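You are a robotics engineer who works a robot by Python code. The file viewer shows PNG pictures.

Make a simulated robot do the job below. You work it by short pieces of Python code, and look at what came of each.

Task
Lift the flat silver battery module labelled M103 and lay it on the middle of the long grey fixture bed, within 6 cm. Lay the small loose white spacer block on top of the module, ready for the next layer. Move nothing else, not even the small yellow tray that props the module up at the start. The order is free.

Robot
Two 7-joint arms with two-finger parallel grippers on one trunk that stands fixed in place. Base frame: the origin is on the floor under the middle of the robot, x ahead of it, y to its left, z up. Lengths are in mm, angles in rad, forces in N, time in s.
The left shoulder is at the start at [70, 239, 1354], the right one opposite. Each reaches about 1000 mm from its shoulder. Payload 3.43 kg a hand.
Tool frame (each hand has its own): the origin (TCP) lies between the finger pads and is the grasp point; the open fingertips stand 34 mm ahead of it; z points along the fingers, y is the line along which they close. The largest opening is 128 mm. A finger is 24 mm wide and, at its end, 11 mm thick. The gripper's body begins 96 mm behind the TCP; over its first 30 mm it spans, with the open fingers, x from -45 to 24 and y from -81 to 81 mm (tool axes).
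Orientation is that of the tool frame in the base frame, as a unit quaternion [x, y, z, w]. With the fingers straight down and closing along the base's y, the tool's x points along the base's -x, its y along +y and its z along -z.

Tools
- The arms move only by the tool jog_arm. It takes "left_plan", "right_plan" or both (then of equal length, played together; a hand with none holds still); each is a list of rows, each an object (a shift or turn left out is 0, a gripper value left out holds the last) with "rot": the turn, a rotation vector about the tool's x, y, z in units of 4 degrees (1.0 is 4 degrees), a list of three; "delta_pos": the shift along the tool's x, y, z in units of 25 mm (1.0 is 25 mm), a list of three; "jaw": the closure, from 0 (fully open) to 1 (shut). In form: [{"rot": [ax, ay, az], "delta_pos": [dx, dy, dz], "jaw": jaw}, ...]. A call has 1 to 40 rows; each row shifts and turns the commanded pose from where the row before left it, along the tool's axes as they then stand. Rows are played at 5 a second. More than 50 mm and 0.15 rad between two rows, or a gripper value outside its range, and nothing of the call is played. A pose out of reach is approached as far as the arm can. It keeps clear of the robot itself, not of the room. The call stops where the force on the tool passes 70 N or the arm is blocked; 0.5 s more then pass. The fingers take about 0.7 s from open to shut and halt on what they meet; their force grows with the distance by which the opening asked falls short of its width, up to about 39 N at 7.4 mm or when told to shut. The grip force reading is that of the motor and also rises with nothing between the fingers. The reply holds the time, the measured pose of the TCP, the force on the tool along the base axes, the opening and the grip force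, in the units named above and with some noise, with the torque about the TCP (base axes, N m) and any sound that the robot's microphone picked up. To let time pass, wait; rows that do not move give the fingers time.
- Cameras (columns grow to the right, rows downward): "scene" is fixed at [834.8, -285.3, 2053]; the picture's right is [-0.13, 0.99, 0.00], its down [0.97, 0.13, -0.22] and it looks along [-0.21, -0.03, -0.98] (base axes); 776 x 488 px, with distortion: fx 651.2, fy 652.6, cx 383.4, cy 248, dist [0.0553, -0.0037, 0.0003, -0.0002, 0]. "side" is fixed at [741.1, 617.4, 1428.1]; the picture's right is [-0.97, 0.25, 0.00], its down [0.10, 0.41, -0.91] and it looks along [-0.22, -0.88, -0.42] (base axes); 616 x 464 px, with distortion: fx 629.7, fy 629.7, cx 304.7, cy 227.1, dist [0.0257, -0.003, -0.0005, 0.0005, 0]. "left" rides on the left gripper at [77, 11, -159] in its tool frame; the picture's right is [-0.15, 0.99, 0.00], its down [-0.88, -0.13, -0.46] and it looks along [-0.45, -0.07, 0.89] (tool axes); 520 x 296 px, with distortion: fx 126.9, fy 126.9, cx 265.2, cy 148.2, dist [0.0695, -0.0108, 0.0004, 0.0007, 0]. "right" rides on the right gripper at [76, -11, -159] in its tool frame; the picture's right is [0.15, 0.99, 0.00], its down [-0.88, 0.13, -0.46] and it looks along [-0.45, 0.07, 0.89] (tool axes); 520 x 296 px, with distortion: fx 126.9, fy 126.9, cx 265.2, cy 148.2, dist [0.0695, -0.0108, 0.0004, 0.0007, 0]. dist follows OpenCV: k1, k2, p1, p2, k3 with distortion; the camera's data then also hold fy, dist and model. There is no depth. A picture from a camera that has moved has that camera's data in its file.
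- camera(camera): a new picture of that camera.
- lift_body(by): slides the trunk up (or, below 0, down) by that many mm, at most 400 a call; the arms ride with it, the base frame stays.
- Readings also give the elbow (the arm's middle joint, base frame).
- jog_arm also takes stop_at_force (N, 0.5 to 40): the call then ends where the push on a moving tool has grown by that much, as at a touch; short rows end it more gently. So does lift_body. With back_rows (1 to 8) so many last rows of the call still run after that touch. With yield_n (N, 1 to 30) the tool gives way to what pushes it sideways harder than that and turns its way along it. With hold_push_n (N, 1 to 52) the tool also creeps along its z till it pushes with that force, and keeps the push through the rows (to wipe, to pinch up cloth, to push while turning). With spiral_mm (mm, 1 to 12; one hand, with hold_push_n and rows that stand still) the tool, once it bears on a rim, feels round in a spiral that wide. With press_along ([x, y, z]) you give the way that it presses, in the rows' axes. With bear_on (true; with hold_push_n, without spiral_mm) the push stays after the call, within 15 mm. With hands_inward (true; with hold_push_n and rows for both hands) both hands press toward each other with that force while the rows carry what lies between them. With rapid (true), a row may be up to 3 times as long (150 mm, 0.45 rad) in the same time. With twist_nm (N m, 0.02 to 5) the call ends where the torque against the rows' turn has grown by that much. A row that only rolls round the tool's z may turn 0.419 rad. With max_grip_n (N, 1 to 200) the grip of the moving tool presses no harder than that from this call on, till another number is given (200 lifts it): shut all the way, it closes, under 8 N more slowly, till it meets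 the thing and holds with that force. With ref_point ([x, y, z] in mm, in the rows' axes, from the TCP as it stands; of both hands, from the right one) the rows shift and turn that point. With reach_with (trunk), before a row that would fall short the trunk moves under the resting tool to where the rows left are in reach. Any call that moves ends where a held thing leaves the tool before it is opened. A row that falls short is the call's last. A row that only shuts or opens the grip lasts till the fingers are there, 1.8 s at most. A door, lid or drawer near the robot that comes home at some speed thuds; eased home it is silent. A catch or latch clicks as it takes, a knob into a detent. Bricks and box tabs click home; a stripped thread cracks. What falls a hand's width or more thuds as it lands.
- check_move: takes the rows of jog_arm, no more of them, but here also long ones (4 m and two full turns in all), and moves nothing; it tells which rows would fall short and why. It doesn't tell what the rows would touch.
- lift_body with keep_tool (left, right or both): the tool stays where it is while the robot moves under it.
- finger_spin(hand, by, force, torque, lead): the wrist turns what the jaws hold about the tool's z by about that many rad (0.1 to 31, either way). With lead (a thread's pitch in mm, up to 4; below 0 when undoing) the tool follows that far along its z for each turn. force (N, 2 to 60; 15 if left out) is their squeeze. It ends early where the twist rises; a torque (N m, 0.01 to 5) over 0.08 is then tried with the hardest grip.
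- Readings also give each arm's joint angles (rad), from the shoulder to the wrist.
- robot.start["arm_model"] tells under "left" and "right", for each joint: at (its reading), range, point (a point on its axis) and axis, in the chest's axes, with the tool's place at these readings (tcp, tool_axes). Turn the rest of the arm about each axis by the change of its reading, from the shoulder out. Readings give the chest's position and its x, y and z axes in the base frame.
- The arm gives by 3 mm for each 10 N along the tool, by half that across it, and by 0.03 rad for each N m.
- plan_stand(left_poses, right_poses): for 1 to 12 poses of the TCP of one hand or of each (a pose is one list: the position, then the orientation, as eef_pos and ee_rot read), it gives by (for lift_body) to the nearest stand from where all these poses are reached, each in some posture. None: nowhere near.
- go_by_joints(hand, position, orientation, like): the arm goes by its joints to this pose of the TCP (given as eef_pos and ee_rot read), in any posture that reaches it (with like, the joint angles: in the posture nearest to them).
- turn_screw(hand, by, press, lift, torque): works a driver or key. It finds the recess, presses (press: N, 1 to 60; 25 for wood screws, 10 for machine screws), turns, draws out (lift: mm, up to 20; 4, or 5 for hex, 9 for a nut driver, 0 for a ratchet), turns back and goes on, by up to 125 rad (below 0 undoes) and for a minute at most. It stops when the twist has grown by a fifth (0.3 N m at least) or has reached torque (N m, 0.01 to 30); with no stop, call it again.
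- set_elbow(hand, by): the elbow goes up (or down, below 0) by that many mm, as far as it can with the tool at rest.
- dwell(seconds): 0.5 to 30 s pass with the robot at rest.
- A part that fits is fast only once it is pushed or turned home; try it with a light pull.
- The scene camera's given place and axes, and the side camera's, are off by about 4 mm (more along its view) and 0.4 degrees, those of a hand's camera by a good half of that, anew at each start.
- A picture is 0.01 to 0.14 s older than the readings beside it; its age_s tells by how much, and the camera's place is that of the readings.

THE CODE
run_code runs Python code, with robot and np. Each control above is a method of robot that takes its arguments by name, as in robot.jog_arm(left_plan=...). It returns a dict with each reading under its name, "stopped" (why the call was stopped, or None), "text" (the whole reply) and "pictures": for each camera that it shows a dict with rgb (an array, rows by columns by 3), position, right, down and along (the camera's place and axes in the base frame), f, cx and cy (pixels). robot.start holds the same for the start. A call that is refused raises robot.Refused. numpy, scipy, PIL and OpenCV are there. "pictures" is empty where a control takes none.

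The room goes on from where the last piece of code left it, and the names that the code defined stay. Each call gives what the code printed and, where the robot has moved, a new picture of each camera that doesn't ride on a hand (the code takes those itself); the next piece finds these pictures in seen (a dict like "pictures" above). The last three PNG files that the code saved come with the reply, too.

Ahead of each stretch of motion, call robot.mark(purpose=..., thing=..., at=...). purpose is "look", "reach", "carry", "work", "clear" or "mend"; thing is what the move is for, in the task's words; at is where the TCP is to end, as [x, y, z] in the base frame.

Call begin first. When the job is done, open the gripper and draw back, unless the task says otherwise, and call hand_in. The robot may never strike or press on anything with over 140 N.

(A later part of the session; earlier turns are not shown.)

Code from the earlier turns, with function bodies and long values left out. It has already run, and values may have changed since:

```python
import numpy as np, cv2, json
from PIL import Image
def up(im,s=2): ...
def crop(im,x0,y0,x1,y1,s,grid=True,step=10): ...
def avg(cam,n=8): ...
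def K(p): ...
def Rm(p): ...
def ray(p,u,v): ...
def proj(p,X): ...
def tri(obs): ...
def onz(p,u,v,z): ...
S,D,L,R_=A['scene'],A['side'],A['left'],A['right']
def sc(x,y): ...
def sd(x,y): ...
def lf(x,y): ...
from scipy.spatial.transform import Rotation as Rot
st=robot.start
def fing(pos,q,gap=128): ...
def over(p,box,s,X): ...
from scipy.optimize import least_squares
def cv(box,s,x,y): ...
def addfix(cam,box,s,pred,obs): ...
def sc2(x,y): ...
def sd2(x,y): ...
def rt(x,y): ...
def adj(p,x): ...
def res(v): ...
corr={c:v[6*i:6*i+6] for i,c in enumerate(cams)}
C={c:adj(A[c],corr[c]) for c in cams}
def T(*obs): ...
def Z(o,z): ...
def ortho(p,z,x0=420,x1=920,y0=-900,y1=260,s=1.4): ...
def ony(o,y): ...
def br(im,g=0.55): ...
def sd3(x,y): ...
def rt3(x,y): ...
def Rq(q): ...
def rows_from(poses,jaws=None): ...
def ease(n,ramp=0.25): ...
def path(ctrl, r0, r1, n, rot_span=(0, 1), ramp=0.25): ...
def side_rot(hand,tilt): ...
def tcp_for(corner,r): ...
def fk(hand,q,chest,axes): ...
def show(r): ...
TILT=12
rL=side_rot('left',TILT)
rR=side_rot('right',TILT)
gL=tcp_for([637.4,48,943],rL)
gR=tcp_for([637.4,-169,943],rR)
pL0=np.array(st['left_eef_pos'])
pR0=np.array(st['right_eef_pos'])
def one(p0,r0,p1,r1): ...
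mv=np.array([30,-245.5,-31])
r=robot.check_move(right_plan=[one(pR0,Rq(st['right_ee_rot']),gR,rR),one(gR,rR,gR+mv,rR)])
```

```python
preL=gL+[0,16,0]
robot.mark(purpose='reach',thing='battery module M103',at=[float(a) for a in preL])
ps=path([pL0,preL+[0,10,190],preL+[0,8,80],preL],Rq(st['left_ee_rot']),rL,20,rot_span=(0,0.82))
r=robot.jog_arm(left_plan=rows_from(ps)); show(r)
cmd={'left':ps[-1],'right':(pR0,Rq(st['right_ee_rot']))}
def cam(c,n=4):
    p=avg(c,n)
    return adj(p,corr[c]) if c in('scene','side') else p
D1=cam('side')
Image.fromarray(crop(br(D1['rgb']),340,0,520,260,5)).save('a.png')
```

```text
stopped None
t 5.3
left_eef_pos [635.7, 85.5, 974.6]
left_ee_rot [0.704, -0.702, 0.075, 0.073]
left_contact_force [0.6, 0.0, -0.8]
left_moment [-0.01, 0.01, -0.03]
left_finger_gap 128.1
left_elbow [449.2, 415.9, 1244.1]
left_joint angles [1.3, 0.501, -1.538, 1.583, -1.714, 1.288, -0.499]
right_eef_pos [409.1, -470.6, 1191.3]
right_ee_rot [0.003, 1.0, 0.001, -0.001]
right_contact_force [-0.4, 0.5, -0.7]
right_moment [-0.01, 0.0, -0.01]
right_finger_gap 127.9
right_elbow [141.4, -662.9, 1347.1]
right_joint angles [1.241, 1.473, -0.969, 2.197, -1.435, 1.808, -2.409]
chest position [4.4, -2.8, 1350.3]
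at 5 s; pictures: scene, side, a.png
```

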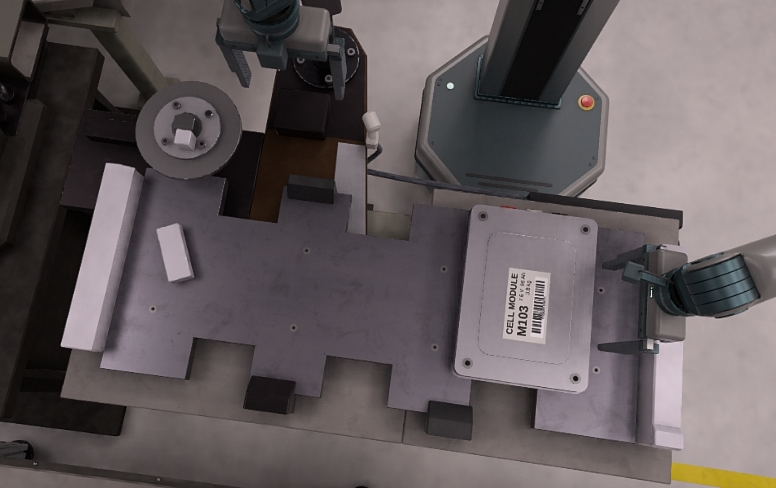

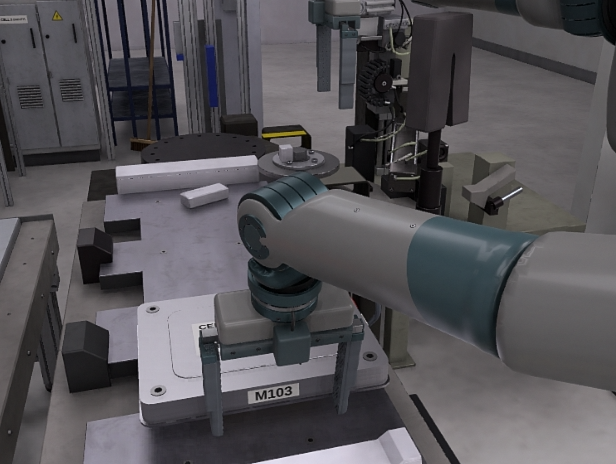

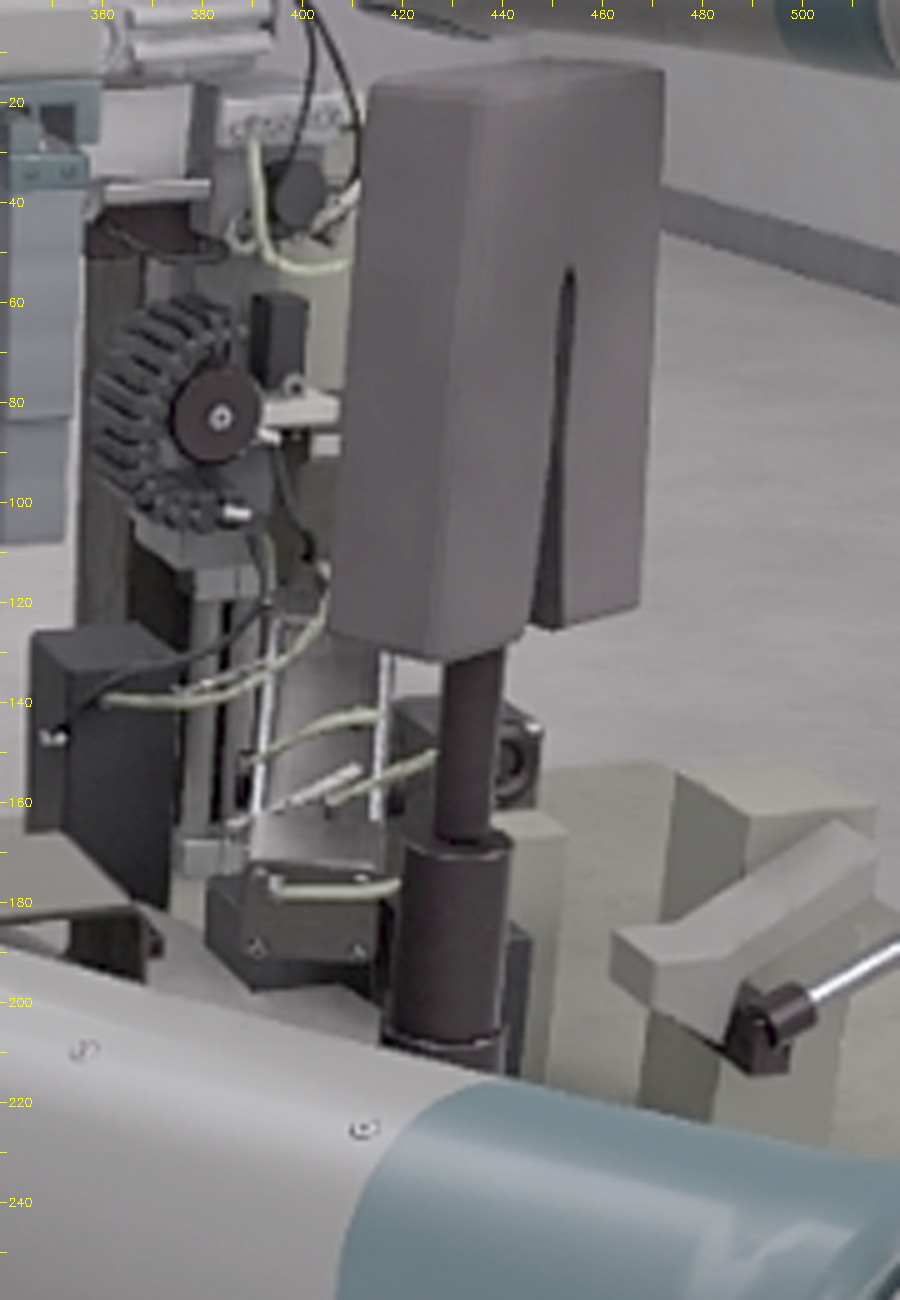

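```python
print('top', ony(sd3(372,85),-477), ony(sd3(478,100),-428), ony(sd3(662,72),-472), ony(sd3(640,607),-472), ony(sd3(560,60),-520))
J,_=fk('right',r['right_joint angles'],r['chest position'],r['chest axes'])
# radius of the upper arm: distance of silhouette rays from its axis
for uv in [(460,7),(480,9),(500,12),(515,15)]:
    o,d=ray(C['side'],*uv); a=J[3]-J[1]; a/=np.linalg.norm(a); n=np.cross(d,a); n/=np.linalg.norm(n)
    t=np.linalg.lstsq(np.c_[a,-d],o-J[1],rcond=None)[0]
    print(uv,abs((o-J[1])@n).round(1),t[0].round())
POLY=np.array([[268,-478],[245,-424],[135,-472],[158,-526]],np.float32); ZT=1300
def postdist(p):
    d=max(0,-cv2.pointPolygonTest(POLY,(float(p[0]),float(p[1])),True)); return np.hypot(d,max(0,p[2]-ZT))
def clear(J):
    pts_=[J[1]+(J[3]-J[1])*t for t in np.linspace(0,1,30)]+[J[3]+(J[5]-J[3])*t for t in np.linspace(0,1,20)]
    return min(postdist(p) for p in pts_)
def swivel(J,hand):
    a=J[5]-J[1];a/=np.linalg.norm(a); e=J[3]-J[1]; e-=a*(e@a)
    out=np.cross(a,[0,0,1.])*(1 if hand=='right' else -1); out/=np.linalg.norm(out); upv=np.array([0,0,1.])-a*a[2]; upv/=np.linalg.norm(upv)
    return np.degrees(np.arctan2(e@upv,e@out))
AX=np.eye(3)
def ik(hand,p,rr,sw,h,q0):
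    rg=np.array(st['arm_model'][hand]['range'])
    def f(q):
        J,Rt=fk(hand,q,[5,-2.5,h],AX)
        return np.r_[J[7]-p,200*(Rot.from_matrix(Rt).inv()*rr).as_rotvec(),(swivel(J,hand)-sw)*0.3]
    s=least_squares(f,np.clip(q0,rg[:,0]+1e-3,rg[:,1]-1e-3),bounds=(rg[:,0],rg[:,1]),max_nfev=80)
    J,_=fk(hand,s.x,[5,-2.5,h],AX); return s.x,J,np.linalg.norm(s.fun[:6])
print('now',clear(J),swivel(J,'right'))
spc=np.array([637.6,-676.7,911]); ang=np.arctan2(39.2,89)
def sp_rot(yaw,tilt):
    return Rot.from_euler('z',yaw)*Rot.from_euler('y',-np.radians(tilt))*Rot.from_quat([0,1,0,0])
qs=np.array([1.3,0.5,-1.54,1.58,-1.7,1.3,-0.5])
for nm,p,rr in [('grasp',gR,rR),('goal',gR+mv,rR),('spacer',spc+[0,0,27],sp_rot(ang,0)),('spacer t15',spc+[-7,-3,29],sp_rot(ang,15))]:
    for h in (1350,1400,1450):
        out=[]
        for sw in (-10,15,35,55):
            q,Jk,e=ik('right',p,rr,sw,h,qs); out.append((sw,int(clear(Jk)),round(e,1),round(q[3],2),round(q[2],2)))
        print(nm,h,out)
for h in (1350,1400,1450):
    q,Jk,e=ik('left',gL+mv,rL,0,h,qs); print('left goal',h,e,q.round(2))
```

```text
top [ 260.9 -477.  1293.3] [ 242.8 -428.  1293.1] [ 150.3 -472.  1294.5] [ 134.9 -472.  1095.6] [ 166.8 -520.  1294.3]
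(460, 7) 50.6 325.0
(480, 9) 49.3 265.0
(500, 12) 49.9 209.0
(515, 15) 51.5 169.0
now 55.132930660478415 -11.293191576874555
grasp 1350 [(-10, 47, np.float64(0.0), np.float64(1.59), np.float64(-1.35)), (15, 68, np.float64(0.0), np.float64(1.59), np.float64(-1.9)), (35, 112, np.float64(0.0), np.float64(1.59), np.float64(-2.3)), (55, 146, np.float64(0.0), np.float64(1.59), np.float64(-2.57))]
grasp 1400 [(-10, 49, np.float64(0.0), np.float64(1.53), np.float64(-1.35)), (15, 91, np.float64(0.0), np.float64(1.53), np.float64(-1.9)), (35, 137, np.float64(0.0), np.float64(1.53), np.float64(-2.29)), (55, 171, np.float64(0.0), np.float64(1.53), np.float64(-2.57))]
grasp 1450 [(-10, 62, np.float64(0.0), np.float64(1.45), np.float64(-1.36)), (15, 117, np.float64(0.0), np.float64(1.45), np.float64(-1.89)), (35, 164, np.float64(0.0), np.float64(1.45), np.float64(-2.28)), (55, 198, np.float64(0.0), np.float64(1.45), np.float64(-2.57))]
goal 1350 [(-10, 0, np.float64(0.0), np.float64(1.21), np.float64(-1.15)), (15, 15, np.float64(0.0), np.float64(1.21), np.float64(-1.8)), (35, 53, np.float64(0.0), np.float64(1.21), np.float64(-2.28)), (55, 78, np.float64(0.1), np.float64(1.21), np.float64(-2.57))]
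goal 1400 [(-10, 0, np.float64(0.0), np.float64(1.12), np.float64(-1.14)), (15, 43, np.float64(0.0), np.float64(1.12), np.float64(-1.75)), (35, 82, np.float64(0.0), np.float64(1.12), np.float64(-2.22)), (55, 109, np.float64(0.0), np.float64(1.12), np.float64(-2.57))]
goal 1450 [(-10, 24, np.float64(0.0), np.float64(1.01), np.float64(-1.13)), (15, 68, np.float64(0.0), np.float64(1.01), np.float64(-1.71)), (35, 107, np.float64(0.0), np.float64(1.01), np.float64(-2.16)), (55, 137, np.float64(0.0), np.float64(1.01), np.float64(-2.56))]
spacer 1350 [(-10, 62, np.float64(75.9), np.float64(1.31), np.float64(-2.5)), (15, 64, np.float64(75.8), np.float64(1.31), np.float64(-2.55)), (35, 65, np.float64(75.8), np.float64(1.31), np.float64(-2.57)), (55, 65, np.float64(75.8), np.float64(1.31), np.float64(-2.57))]
spacer 1400 [(-10, 93, np.float64(75.3), np.float64(1.24), np.float64(-2.47)), (15, 96, np.float64(75.2), np.float64(1.24), np.float64(-2.52)), (35, 98, np.float64(75.2), np.float64(1.24), np.float64(-2.55)), (55, 99, np.float64(75.1), np.float64(1.24), np.float64(-2.57))]
spacer 1450 [(-10, 117, np.float64(76.1), np.float64(1.15), np.float64(-2.43)), (15, 120, np.float64(76.0), np.float64(1.15), np.float64(-2.48)), (35, 122, np.float64(76.0), np.float64(1.15), np.float64(-2.51)), (55, 124, np.float64(76.0), np.float64(1.16), np.float64(-2.55))]
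spacer t15 1350 [(-10, 62, np.float64(66.4), np.float64(1.39), np.float64(-2.57)), (15, 62, np.float64(66.4), np.float64(1.39), np.float64(-2.57)), (35, 62, np.float64(66.4), np.float64(1.39), np.float64(-2.57)), (55, 62, np.float64(66.4), np.float64(1.39), np.float64(-2.57))]
spacer t15 1400 [(-10, 98, np.float64(64.9), np.float64(1.31), np.float64(-2.57)), (15, 98, np.float64(64.9), np.float64(1.31), np.float64(-2.57)), (35, 98, np.float64(64.9), np.float64(1.31), np.float64(-2.57)), (55, 98, np.float64(64.9), np.float64(1.31), np.float64(-2.57))]
spacer t15 1450 [(-10, 124, np.float64(65.0), np.float64(1.22), np.float64(-2.52)), (15, 127, np.float64(64.9), np.float64(1.22), np.float64(-2.57)), (35, 127, np.float64(64.9), np.float64(1.22), np.float64(-2.57)), (55, 127, np.float64(64.9), np.float64(1.22), np.float64(-2.57))]
left goal 1350 4.4554481861242194e-13 [ 1.33 -0.16 -1.7   0.86 -1.57  1.17 -0.56]
left goal 1400 4.64045431572474e-13 [ 1.26 -0.2  -1.74  0.74 -1.57  1.11 -0.63]
left goal 1450 2.533175602578436e-13 [ 1.19 -0.28 -1.77  0.55 -1.54  1.06 -0.76]
at 5 s; pictures: none, as the robot has not moved
```

```python
ZT=1296
qs2=np.array([1.3,0.8,-1.8,1.0,-1.4,1.3,0.5])
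for tilt in (0,-15,-25):
    rr=sp_rot(ang-np.pi,tilt)
    p=spc+[0,0,-8]-rr.apply([0,0,34])+[0,0,12*np.sin(np.radians(abs(tilt)))]
    print(tilt,rr.apply([0,0,1]).round(2),p.round())
    for h in (1350,1400,1420,1450):
        out=[]
        for sw in (0,20,35,55):
            q,Jk,e=ik('right',p,rr,sw,h,qs2); out.append((sw,int(clear(Jk)),float(round(e,1)),float(round(q[3],2)),float(round(q[2],2))))
        print('  ',h,out)
```

```text
0 [ 0.  0. -1.] [ 638. -677.  937.]
   1350 [(0, 0, 0.0, 0.73, -1.31), (20, 7, 0.0, 0.73, -1.8), (35, 25, 0.0, 0.73, -2.15), (55, 44, 0.0, 0.73, -2.57)]
   1400 [(0, 12, 0.0, 0.58, -1.28), (20, 31, 0.0, 0.58, -1.72), (35, 46, 0.0, 0.58, -2.05), (55, 64, 0.0, 0.58, -2.46)]
   1420 [(0, 28, 0.0, 0.49, -1.27), (20, 42, 0.0, 0.49, -1.69), (35, 54, 0.0, 0.49, -2.01), (55, 68, 0.0, 0.49, -2.41)]
   1450 [(0, 66, 0.5, 0.17, -1.18), (20, 66, 0.5, 0.17, -1.51), (35, 66, 0.5, 0.17, -1.84), (55, 66, 0.5, 0.17, -2.31)]
-15 [ 0.24  0.1  -0.97] [ 630. -680.  939.]
   1350 [(0, 0, 0.0, 0.96, -1.16), (20, 15, 0.0, 0.96, -1.77), (35, 38, 0.0, 0.96, -2.2), (55, 56, 0.1, 0.96, -2.57)]
   1400 [(0, 8, 0.0, 0.85, -1.11), (20, 38, 0.0, 0.85, -1.66), (35, 58, 0.0, 0.85, -2.07), (55, 79, 0.0, 0.85, -2.54)]
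   1420 [(0, 17, 0.0, 0.8, -1.1), (20, 46, 0.0, 0.8, -1.63), (35, 65, 0.0, 0.8, -2.02), (55, 84, 0.0, 0.8, -2.48)]
   1450 [(0, 31, 0.0, 0.69, -1.1), (20, 56, 0.0, 0.69, -1.58), (35, 72, 0.0, 0.69, -1.94), (55, 89, 0.0, 0.69, -2.39)]
-25 [ 0.39  0.17 -0.91] [ 624. -682.  939.]
   1350 [(0, 0, 0.0, 1.04, -0.99), (20, 12, 0.0, 1.04, -1.69), (35, 36, 0.0, 1.04, -2.2), (55, 55, 0.2, 1.04, -2.57)]
   1400 [(0, 2, 0.0, 0.93, -0.97), (20, 35, 0.0, 0.93, -1.57), (35, 58, 0.0, 0.93, -2.03), (55, 81, 0.0, 0.93, -2.55)]
   1420 [(0, 11, 0.0, 0.88, -0.96), (20, 44, 0.0, 0.88, -1.53), (35, 65, 0.0, 0.88, -1.97), (55, 87, 0.0, 0.88, -2.48)]
   1450 [(0, 26, 0.0, 0.78, -0.97), (20, 55, 0.0, 0.78, -1.49), (35, 73, 0.0, 0.78, -1.89), (55, 92, 0.0, 0.78, -2.38)]
at 5 s; pictures: none, as the robot has not moved
```

```python
def end_rot(yaw,tilt): return Rot.from_euler('z',yaw)*side_rot('right',tilt)
for tilt in (0,-15,-25,-35):
    rr=end_rot(ang,tilt)
    p=spc+[0,0,-8]-rr.apply([0,0,34])+[0,0,12*np.sin(np.radians(abs(tilt)))]
    print(tilt,rr.apply([0,0,1]).round(2),p.round())
    for h in (1410,1450):
        out=[]
        for sw in (0,20,35,55):
            q,Jk,e=ik('right',p,rr,sw,h,qs); out.append((sw,int(clear(Jk)),float(round(e,1)),float(round(q[3],2)),float(round(q[2],2))))
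        print('  ',h,out)
q0=np.array(r['right_joint angles'])
hiR=gR+[0,-25,70]
for sw in (-5,20,42):
    q1,Jk,e=ik('right',hiR,rR,sw,1410,qs); print(sw,q1.round(2),e)
    tr=[fk('right',q0+(q1-q0)*t,[5,-2.5,1410],AX)[0] for t in np.linspace(0,1,11)]
    print([int(clear(j)) for j in tr]); print([tuple(j[7].round().astype(int).tolist()) for j in tr])
print(robot.plan_stand(left_poses=[list(map(float,np.r_[gL+mv,rL.as_quat()]))])['text'])
```

```text
0 [ 0.  0. -1.] [ 638. -677.  937.]
   1410 [(0, 20, 0.0, 0.54, -1.27), (20, 36, 0.0, 0.54, -1.71), (35, 50, 0.0, 0.54, -2.03), (55, 66, 0.0, 0.54, -2.43)]
   1450 [(0, 66, 0.5, 0.17, -1.18), (20, 66, 0.5, 0.17, -1.55), (35, 66, 0.5, 0.17, -1.53), (55, 66, 0.5, 0.17, -2.31)]
-15 [ 0.1  -0.24 -0.97] [ 634. -669.  939.]
   1410 [(0, 11, 0.0, 1.03, -1.2), (20, 49, 0.0, 1.03, -1.75), (35, 74, 0.0, 1.03, -2.14), (55, 100, 0.0, 1.03, -2.57)]
   1450 [(0, 29, 0.0, 0.93, -1.18), (20, 64, 0.0, 0.93, -1.69), (35, 88, 0.0, 0.93, -2.06), (55, 115, 0.0, 0.93, -2.51)]
-25 [ 0.17 -0.39 -0.91] [ 632. -664.  939.]
   1410 [(0, 6, 0.0, 1.2, -1.16), (20, 48, 0.0, 1.2, -1.75), (35, 78, 0.0, 1.2, -2.17), (55, 105, 0.0, 1.2, -2.57)]
   1450 [(0, 22, 0.0, 1.11, -1.15), (20, 65, 0.0, 1.11, -1.69), (35, 92, 0.0, 1.11, -2.09), (55, 123, 0.0, 1.11, -2.55)]
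-35 [ 0.23 -0.52 -0.82] [ 630. -659.  938.]
   1410 [(0, 0, 0.0, 1.31, -1.14), (20, 41, 0.0, 1.31, -1.75), (35, 72, 0.0, 1.31, -2.17), (55, 102, 0.0, 1.31, -2.57)]
   1450 [(0, 10, 0.0, 1.22, -1.13), (20, 57, 0.0, 1.22, -1.69), (35, 86, 0.0, 1.22, -2.1), (55, 121, 0.0, 1.22, -2.56)]
-5 [ 1.25  0.72 -1.44  1.6  -1.67  1.34 -0.72] 2.0593585689775817e-12
[115, 105, 96, 88, 80, 72, 65, 56, 53, 57, 63]
[(406, -470, 1256), (438, -451, 1238), (468, -430, 1219), (496, -407, 1198), (522, -383, 1177), (547, -357, 1156), (569, -330, 1134), (589, -302, 1111), (607, -273, 1088), (623, -243, 1066), (637, -213, 1044)]
20 [ 1.6   0.68 -2.01  1.6  -1.4   0.99 -0.73] 4.389152678232728e-13
[115, 106, 100, 96, 94, 93, 94, 98, 105, 113, 125]
[(406, -470, 1256), (437, -439, 1233), (466, -408, 1210), (492, -376, 1188), (516, -345, 1165), (538, -315, 1143), (559, -287, 1122), (578, -263, 1100), (597, -242, 1080), (617, -225, 1060), (637, -213, 1044)]
42 [ 1.84  0.53 -2.44  1.6  -1.07  0.71 -0.87] 5.253572392277717e-13
[115, 105, 100, 100, 102, 107, 115, 125, 140, 158, 176]
[(406, -470, 1256), (437, -424, 1227), (462, -377, 1202), (484, -333, 1178), (503, -292, 1155), (520, -257, 1132), (537, -229, 1110), (556, -210, 1087), (577, -201, 1067), (604, -202, 1052), (637, -213, 1044)]
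by: -100.0
at 5 s; pictures: scene, side
```

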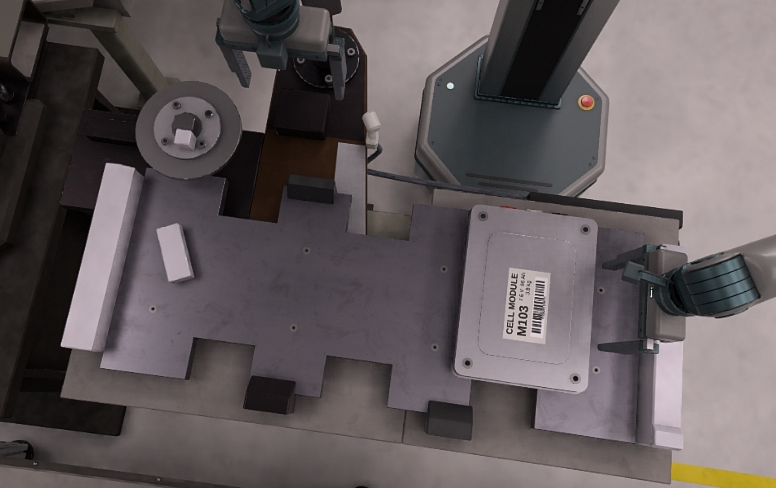

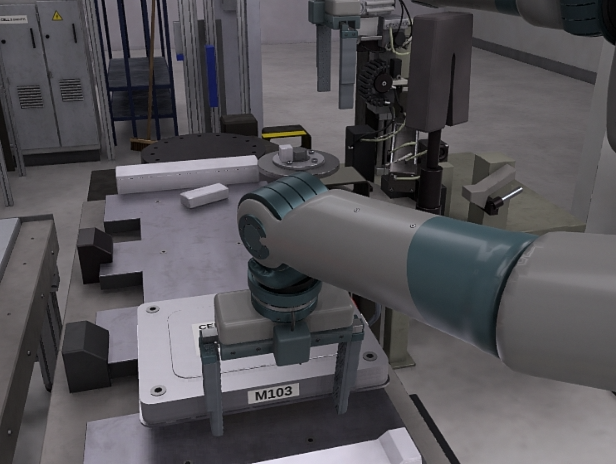

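```python
pL=np.array(r['left_eef_pos']); qL=Rq(r['left_ee_rot'])
mv=np.array([29,-243,-31])
for dz in (40,60,80,100):
    rr_=robot.check_move(left_plan=[one(pL,qL,gL-[0,0,dz],rL),one(gL,rL,gL+mv+[0,-10,0],rL)])
    print(dz,rr_['text'])
```

```text
40 every row is in reach
60 every row is in reach
80 every row is in reach
100 every row is in reach
at 5 s; pictures: scene, side
```

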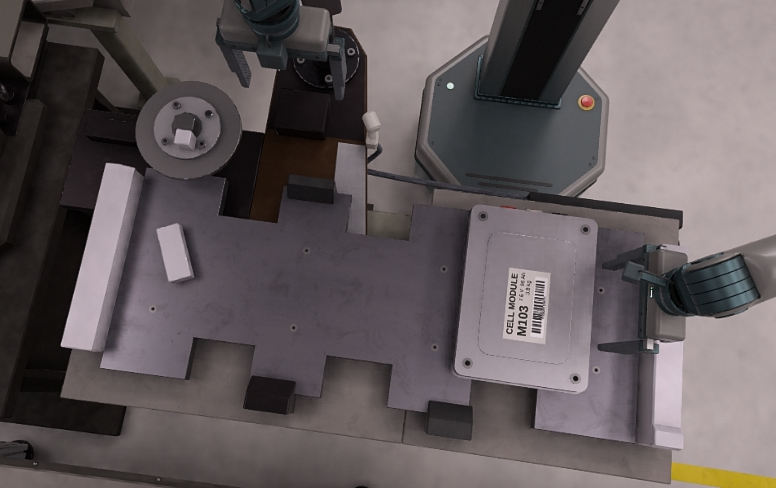

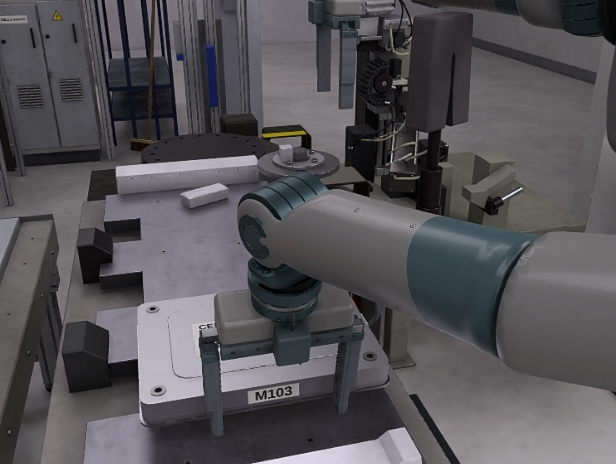

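```python
preR=gR+[0,-16,0]
hiR=gR+[0,-22,90]
robot.mark(purpose='reach',thing='battery module M103',at=[float(a) for a in preR])
r=robot.lift_body(by=70,keep_tool='left'); show(r)
h=r['chest position'][2]
q0=np.array(r['right_joint angles'])
q1,Jk,e=ik('right',hiR,rR,44,h,qs); print(q1.round(2),e)
tr=[fk('right',q0+(q1-q0)*t,[5,-2.5,h],AX)[0] for t in np.linspace(0,1,21)]
cl=[int(clear(j)) for j in tr]; print(cl, [int(j[7][2]) for j in tr])
if r['stopped'] is None and min(cl)>90:
    r=robot.go_by_joints(hand='right',position=[float(a) for a in hiR],orientation=[float(a) for a in rR.as_quat()],like=[float(a) for a in q1]); print(r['text'])
def state(r):
    J,_=fk('right',r['right_joint angles'],r['chest position'],r['chest axes']); print('post clearance',round(clear(J)-50),'swivel',round(swivel(J,'right')))
state(r)
```

```text
stopped None
t 7.0
left_eef_pos [635.6, 85.4, 974.1]
left_ee_rot [0.704, -0.702, 0.075, 0.074]
left_contact_force [-0.2, -0.8, -0.2]
left_moment [0.0, -0.03, 0.02]
left_finger_gap 128.1
left_elbow [439.9, 406.4, 1273.1]
left_joint angles [1.194, 0.471, -1.553, 1.492, -1.789, 1.211, -0.552]
right_eef_pos [410.7, -471.6, 1263.0]
right_ee_rot [0.003, 1.0, 0.001, -0.001]
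right_contact_force [-0.1, -0.1, 0.6]
right_moment [-0.03, 0.01, 0.0]
right_finger_gap 127.9
right_elbow [140.3, -664.5, 1413.2]
right_joint angles [1.157, 1.468, -0.88, 2.199, -1.44, 1.817, -2.405]
chest position [4.9, -1.8, 1420.5]
[ 1.87  0.51 -2.48  1.61 -1.02  0.69 -0.88] 3.188864285166975e-13
[124, 117, 111, 107, 105, 104, 104, 105, 107, 109, 113, 118, 124, 129, 136, 144, 153, 163, 173, 183, 193] [1265, 1250, 1235, 1222, 1210, 1198, 1187, 1176, 1165, 1154, 1143, 1132, 1122, 1111, 1100, 1090, 1081, 1074, 1068, 1064, 1063]
t: 11.4
left_eef_pos: [635.6, 84.4, 973.7]
left_ee_rot: [0.704, -0.702, 0.075, 0.074]
left_contact_force: [0.7, 0.7, -0.3]
left_moment: [-0.02, 0.0, -0.01]
left_finger_gap: 128.1
left_grip_force: 0.1
left_joint angles: [1.192, 0.471, -1.555, 1.496, -1.794, 1.206, -0.548]
left_elbow: [440.8, 405.3, 1280.5]
right_eef_pos: [637.2, -209.9, 1063.6]
right_ee_rot: [0.701, 0.705, 0.073, -0.075]
right_contact_force: [0.4, 0.7, -0.8]
right_moment: [0.02, -0.03, 0.0]
right_finger_gap: 127.9
right_grip_force: 0.1
right_joint angles: [1.864, 0.532, -2.443, 1.628, -1.082, 0.707, -0.846]
right_elbow: [441.5, -436.0, 1508.9]
trunk travel left (down, up): [-904.0, 36.0]
chest position: [6.8, -0.8, 1425.2]
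chest axes: [[1.0, 0.0, -0.0048], [0.0, 1.0, 0.0003], [0.0048, -0.0003, 1.0]]
post clearance 144 swivel 42
at 11 s; pictures: scene, side
```

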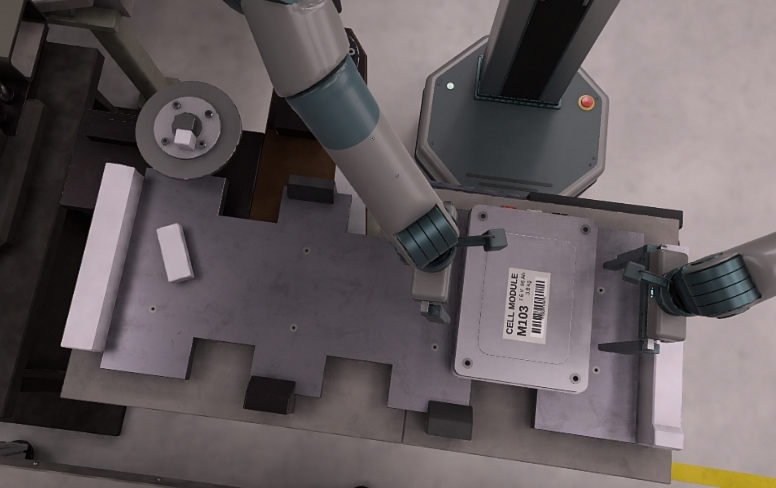

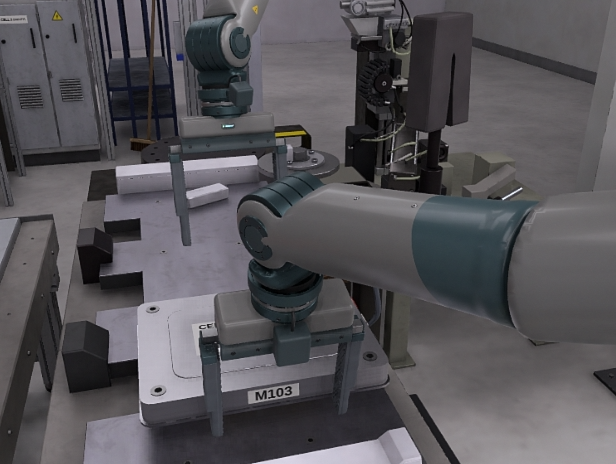

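```python
D1=cam('side');S1=cam('scene');L1=cam('left');R1=cam('right')
def box_pts(cx,cy,z0,z1,a=145.5,b=108.5):
    o=[]
    for z in (z0,z1):
        for t in np.linspace(-1,1,9):
            o+=[[cx+a*t,cy-b,z],[cx+a*t,cy+b,z],[cx-a,cy+b*t,z],[cx+a,cy+b*t,z]]
    return np.array(o)
M=box_pts(637.4,-60.5,935,962)
FF=np.vstack([fing(r['left_eef_pos'],r['left_ee_rot']),fing(r['right_eef_pos'],r['right_ee_rot'])])
Image.fromarray(over(D1,(120,270,420,464),5,np.vstack([FF,M]))).save('a.png')
Image.fromarray(np.vstack([over(L1,(60,0,460,200),3,np.vstack([FF[:8],M])),over(R1,(60,0,460,200),3,np.vstack([FF[8:],M]))])).save('b.png')
Image.fromarray(over(S1,(400,190,700,410),5,np.vstack([FF,M]))).save('c.png')
```

```text
at 11 s; pictures: a.png, b.png, c.png
```

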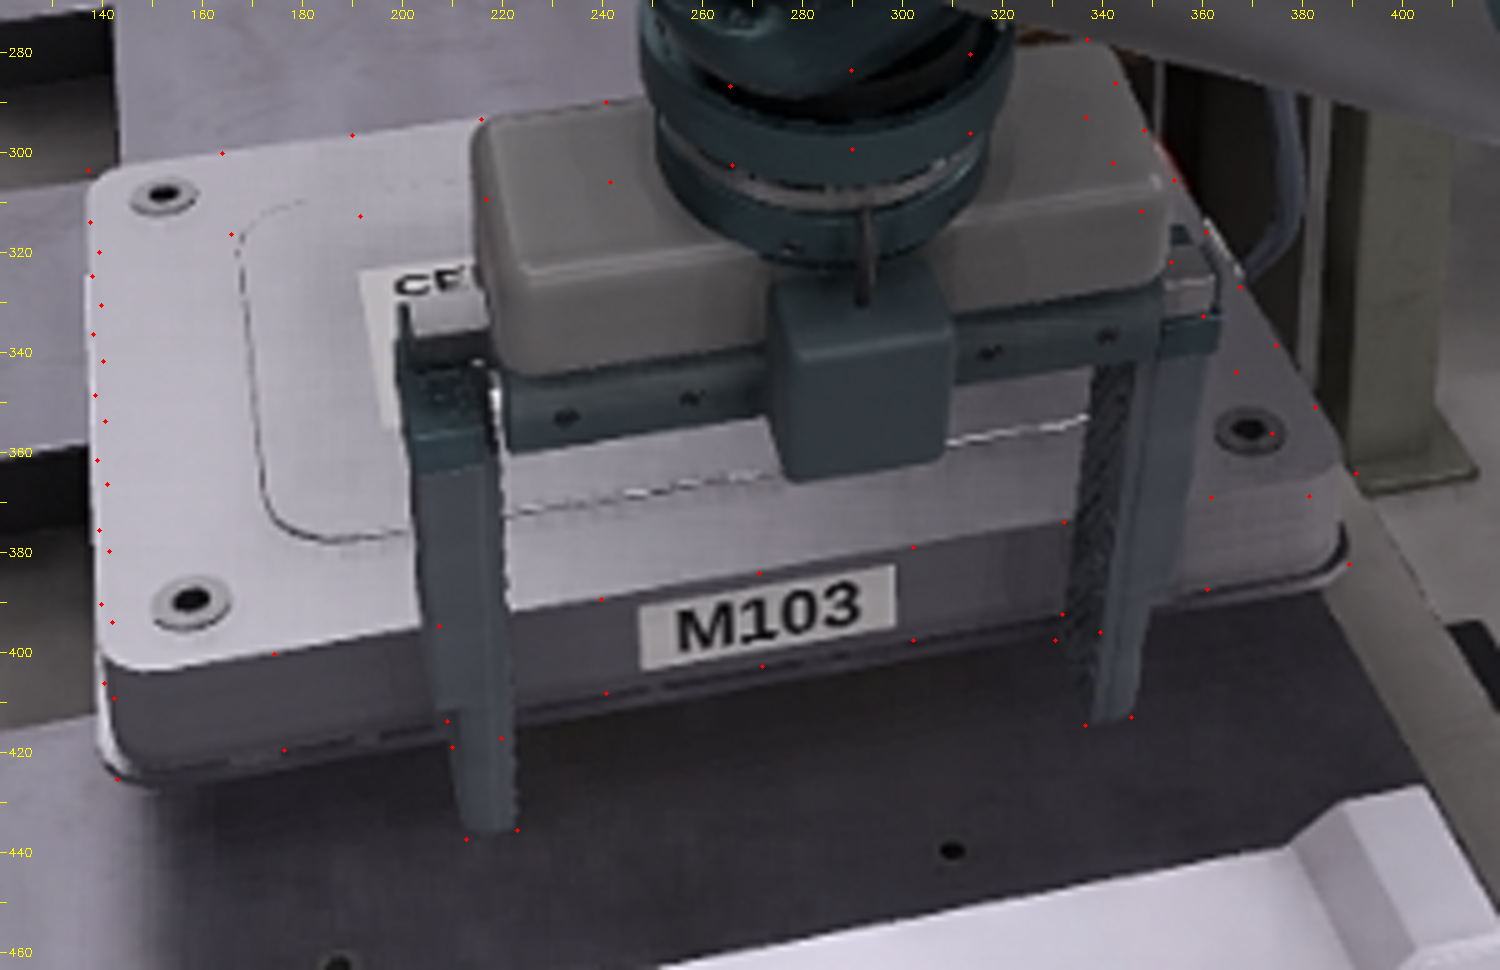

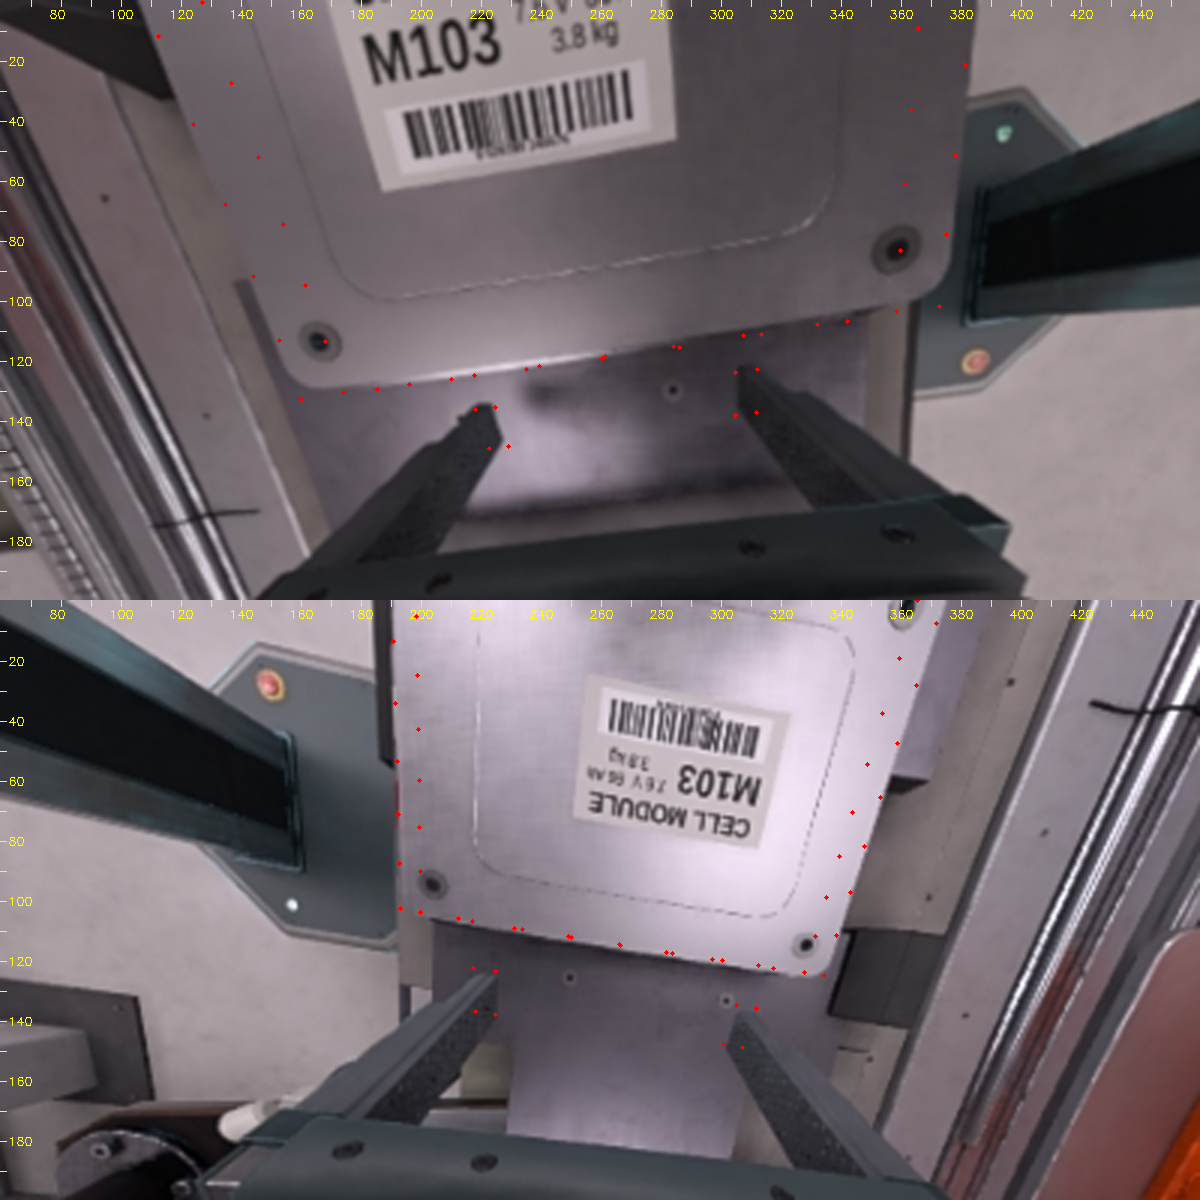

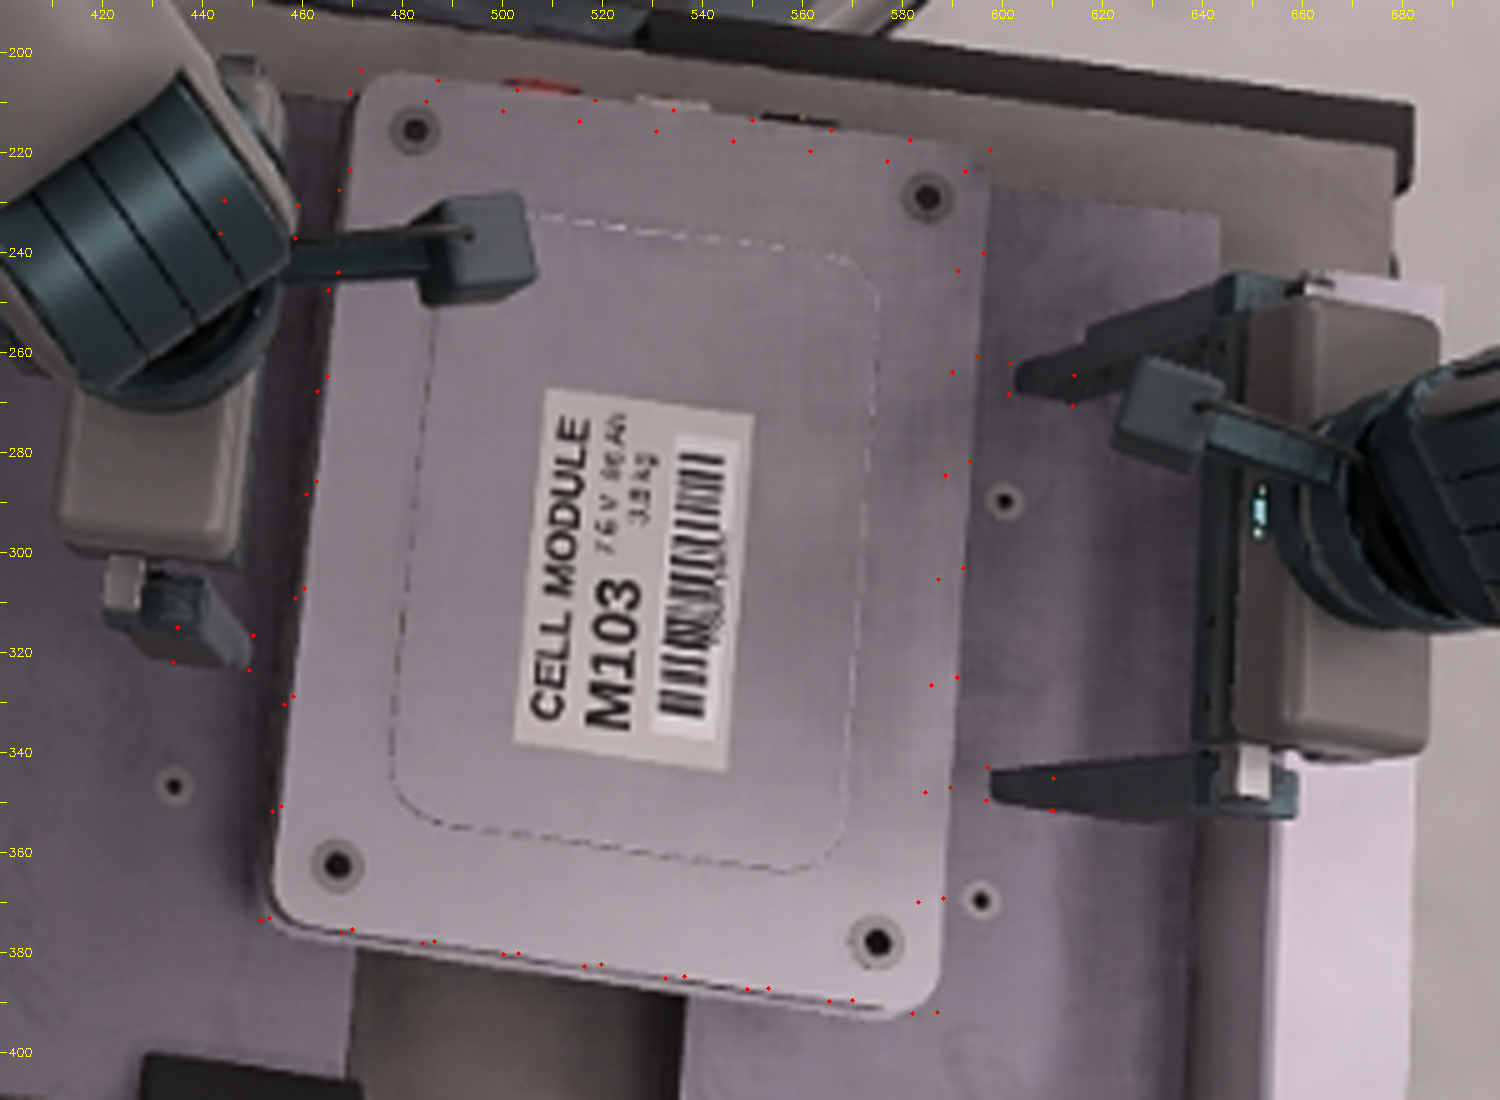

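```python
def meas(r,h): return np.array(r[h+'_eef_pos'],float),Rq(r[h+'_ee_rot'])
pL,qL=meas(r,'left'); pR,qR=meas(r,'right')
tL=gL+[0,4,0]; tR=gR+[0,-4,0]
robot.mark(purpose='reach',thing='battery module M103',at=[float(a) for a in tR])
n=10
psR=path([pR,gR+[0,-16,20],gR+[0,-14,0],tR],qR,rR,n)
psL=path([pL,tL],qL,rL,n)
r=robot.jog_arm(left_plan=rows_from(psL),right_plan=rows_from(psR)); show(r); state(r)
```

```text
stopped None
t 14.4
left_eef_pos [637.0, 72.1, 975.3]
left_ee_rot [0.704, -0.702, 0.075, 0.073]
left_contact_force [0.4, -1.6, 0.3]
left_moment [-0.01, 0.03, 0.01]
left_finger_gap 128.1
left_elbow [443.9, 393.7, 1270.7]
left_joint angles [1.201, 0.445, -1.557, 1.484, -1.792, 1.213, -0.532]
right_eef_pos [638.2, -190.9, 973.5]
right_ee_rot [0.704, 0.702, 0.074, -0.076]
right_contact_force [-0.5, -0.1, -0.1]
right_moment [0.0, 0.01, 0.0]
right_finger_gap 127.9
right_elbow [446.3, -445.2, 1399.1]
right_joint angles [1.562, 0.567, -2.171, 1.525, -1.381, 0.798, -0.723]
chest position [6.4, -0.2, 1420.8]
post clearance 88 swivel 29
at 14 s; pictures: scene, side
```

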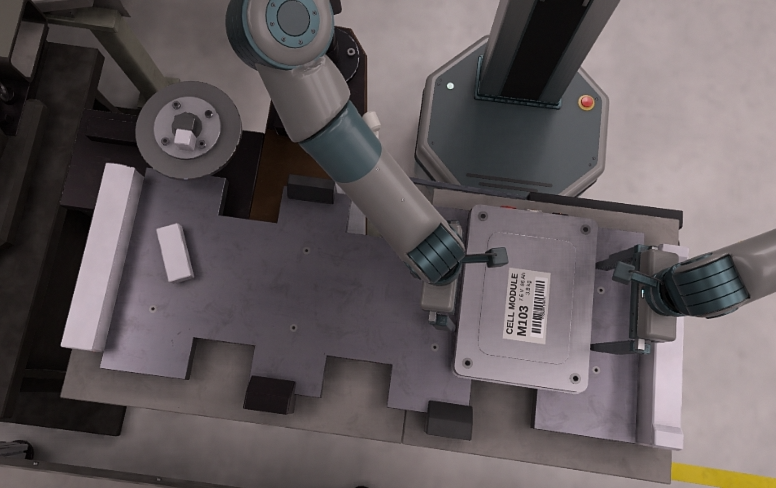

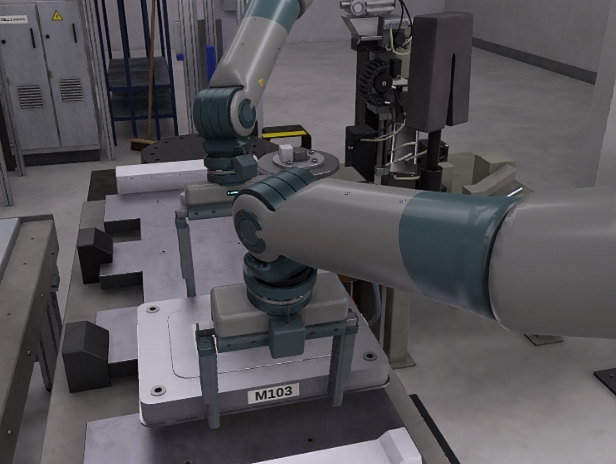

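```python
def jac(hand,q,h):
    J0,R0=fk(hand,q,[5,-1,h],AX); Jm=np.zeros((6,7))
    for j in range(7):
        d=np.zeros(7);d[j]=1e-5;J1,R1=fk(hand,q+d,[5,-1,h],AX)
        Jm[:3,j]=(J1[7]-J0[7])/1e-2; Jm[3:,j]=Rot.from_matrix(R1@R0.T).as_rotvec()/1e-5
    return Jm,J0,R0
def simpinv(hand,q,h,poses,sub=6,pull=None,k=0):
    q=np.array(q,float); Jm,J0,R0=jac(hand,q,h); off=J0[7]-poses[0][0]; out=[]
    for i in range(1,len(poses)):
        for s in range(1,sub+1):
            p=poses[i-1][0]+(poses[i][0]-poses[i-1][0])*s/sub+off
            rr=poses[i-1][1]*Rot.from_rotvec((poses[i-1][1].inv()*poses[i][1]).as_rotvec()*s/sub)
            Jm,J0,R0=jac(hand,q,h); e=np.r_[(p-J0[7])/1000,(rr*Rot.from_matrix(R0).inv()).as_rotvec()]
            Ji=np.linalg.pinv(Jm); q=q+Ji@e
            if pull is not None: q=q+(np.eye(7)-Ji@Jm)@(pull-q)*k/sub
        out.append((q.copy(),fk(hand,q,[5,-1,h],AX)[0]))
    return out
o=simpinv('right',[1.864, 0.532, -2.443, 1.628, -1.082, 0.707, -0.846],1423,psR); print(o[-1][0].round(3),swivel(o[-1][1],'right'),r['right_joint angles'])
o=simpinv('left',st['left_joint angles'],1352,ps); print(o[-1][0].round(3),swivel(o[-1][1],'left'),[1.3, 0.501, -1.538, 1.583, -1.714, 1.288, -0.499],swivel(fk('left',[1.3, 0.501, -1.538, 1.583, -1.714, 1.288, -0.499],[5,-1,1350],AX)[0],'left'))
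pR,qR=meas(r,'right')
pc=[(pR+d,qR) for d in [np.zeros(3),np.array([0,0,22])]+[np.array([0,0,22])+np.array([29,-243,0])*t for t in np.linspace(.125,1,8)]+[mv]]
o=simpinv('right',r['right_joint angles'],1421,pc); print([(int(clear(j)-50),int(swivel(j,'right'))) for q,j in o])
for h in (1420,1455):
    print(h,[(sw,int(clear(ik('right',gR+mv,rR,sw,h,qs)[1])-50)) for sw in (-5,5,15,25,35,45)])
```

```text
[ 1.694  0.452 -2.456  1.517 -1.118  0.602 -0.835] 44.277587056915465 [1.562, 0.567, -2.171, 1.525, -1.381, 0.798, -0.723]
[ 1.248  0.496 -1.466  1.573 -1.749  1.341 -0.515] -8.067624730539551 [1.3, 0.501, -1.538, 1.583, -1.714, 1.288, -0.499] -4.325477541000731
[(93, 27), (87, 27), (81, 27), (76, 27), (72, 27), (68, 26), (65, 26), (61, 26), (58, 26), (39, 28)]
1420 [(-5, -32), (5, -14), (15, 7), (25, 28), (35, 46), (45, 63)]
1455 [(-5, -13), (5, 4), (15, 24), (25, 45), (35, 64), (45, 79)]
at 14 s; pictures: none, as the robot has not moved
```

```python
def refpt(r,mid):
    p,q=meas(r,'right'); return [float(a) for a in q.inv().apply(np.array(mid)-p)]
robot.mark(purpose='reach',thing='battery module M103',at=[float(a) for a in gR])
still=[{'delta_pos':[0,0,0],'rot':[0,0,0]}]*4
r_pre=r
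r=robot.jog_arm(left_plan=still,right_plan=still,hold_push_n=46,hands_inward=True,ref_point=refpt(r,[637.4,-60.5,947]))
print(r['text']); state(r)
```

```text
t: 15.8
left_eef_pos: [639.0, 67.8, 972.0]
left_ee_rot: [-0.705, 0.706, -0.052, -0.056]
left_contact_force: [-0.6, 39.5, 0.7]
left_mean force: [-0.29, 24.11, 0.54]
left_moment: [1.25, 0.01, -0.37]
left_finger_gap: 128.1
left_grip_force: 0.1
left_joint angles: [1.213, 0.408, -1.574, 1.452, -1.805, 1.257, -0.517]
left_elbow: [449.9, 379.9, 1277.1]
right_eef_pos: [638.0, -189.6, 972.9]
right_ee_rot: [0.706, 0.704, 0.053, -0.057]
right_contact_force: [-0.6, -39.0, 1.6]
right_mean force: [0.16, -24.22, 0.53]
right_moment: [-1.24, 0.04, 0.34]
right_finger_gap: 127.9
right_grip_force: 0.0
right_joint angles: [1.574, 0.532, -2.192, 1.518, -1.412, 0.829, -0.672]
right_elbow: [452.1, -434.5, 1401.8]
left joints allow a turn about the tool's z of: [2.443, -3.665]
right joints allow a turn about the tool's z of: [3.84, -2.269]
trunk travel left (down, up): [-904.0, 36.0]
chest position: [6.1, -0.3, 1420.8]
chest axes: [[1.0, 0.0, -0.0046], [0.0, 1.0, 0.0004], [0.0046, -0.0004, 1.0]]
post clearance 95 swivel 30
at 16 s; pictures: scene, side
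```

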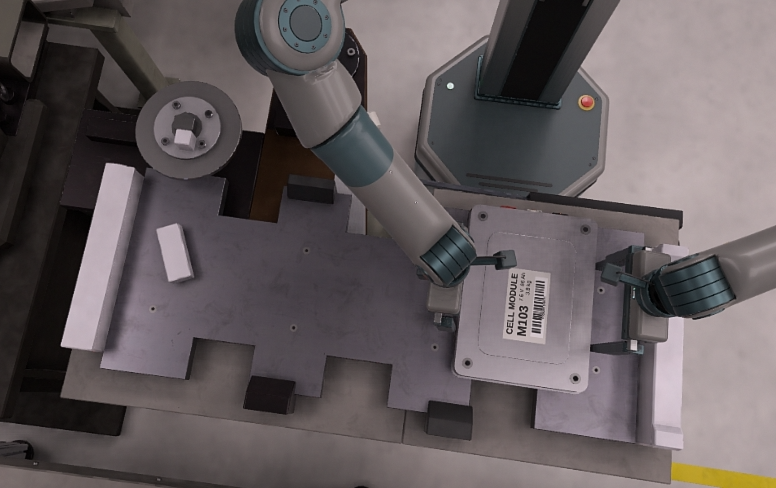

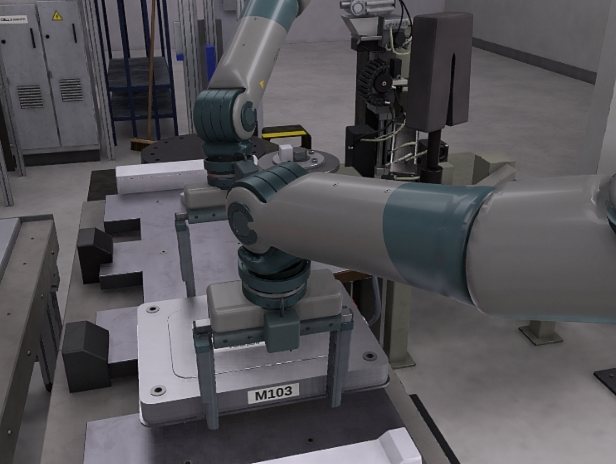

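```python
def both(ctrl,n,ramp=0.3,tail=0):
    pl=path(ctrl,rL,rL,n,ramp=ramp); pr=path(ctrl,rR,rR,n,ramp=ramp)
    z=[{'delta_pos':[0,0,0],'rot':[0,0,0]}]*tail
    return dict(left_plan=rows_from(pl)+z,right_plan=rows_from(pr)+z)
r_sq=r
robot.mark(purpose='carry',thing='battery module M103',at=[float(a) for a in gR+mv])
r=robot.jog_arm(**both([[0,0,0],[0,0,17]],6),hold_push_n=50,hands_inward=True,ref_point=refpt(r,[637.4,-60.5,947]))
print(r['text']); state(r)
D2=cam('side');S2=cam('scene')
Image.fromarray(over(D2,(120,270,420,464),5,M)).save('a.png')
```

```text
t: 17.5
left_eef_pos: [640.3, 66.9, 987.7]
left_ee_rot: [-0.705, 0.706, -0.044, -0.05]
left_contact_force: [0.4, 50.1, -1.0]
left_moment: [1.58, 0.03, -0.41]
left_finger_gap: 128.1
left_grip_force: 0.1
left_joint angles: [1.239, 0.403, -1.573, 1.468, -1.796, 1.293, -0.497]
left_elbow: [456.2, 376.8, 1291.0]
right_eef_pos: [638.9, -187.8, 986.9]
right_ee_rot: [0.706, 0.705, 0.046, -0.05]
right_contact_force: [0.8, -49.8, -2.0]
right_moment: [-1.62, 0.0, 0.39]
right_finger_gap: 127.9
right_grip_force: 0.1
right_joint angles: [1.604, 0.531, -2.192, 1.539, -1.415, 0.859, -0.649]
right_elbow: [450.5, -430.5, 1415.6]
left joints allow a turn about the tool's z of: [2.443, -4.189]
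right joints allow a turn about the tool's z of: [3.84, -2.269]
trunk travel left (down, up): [-904.0, 36.0]
chest position: [6.8, -0.3, 1420.8]
chest axes: [[1.0, 0.0, -0.0051], [0.0, 1.0, 0.0004], [0.0051, -0.0004, 1.0]]
post clearance 101 swivel 30
at 17 s; pictures: scene, side, a.png
```

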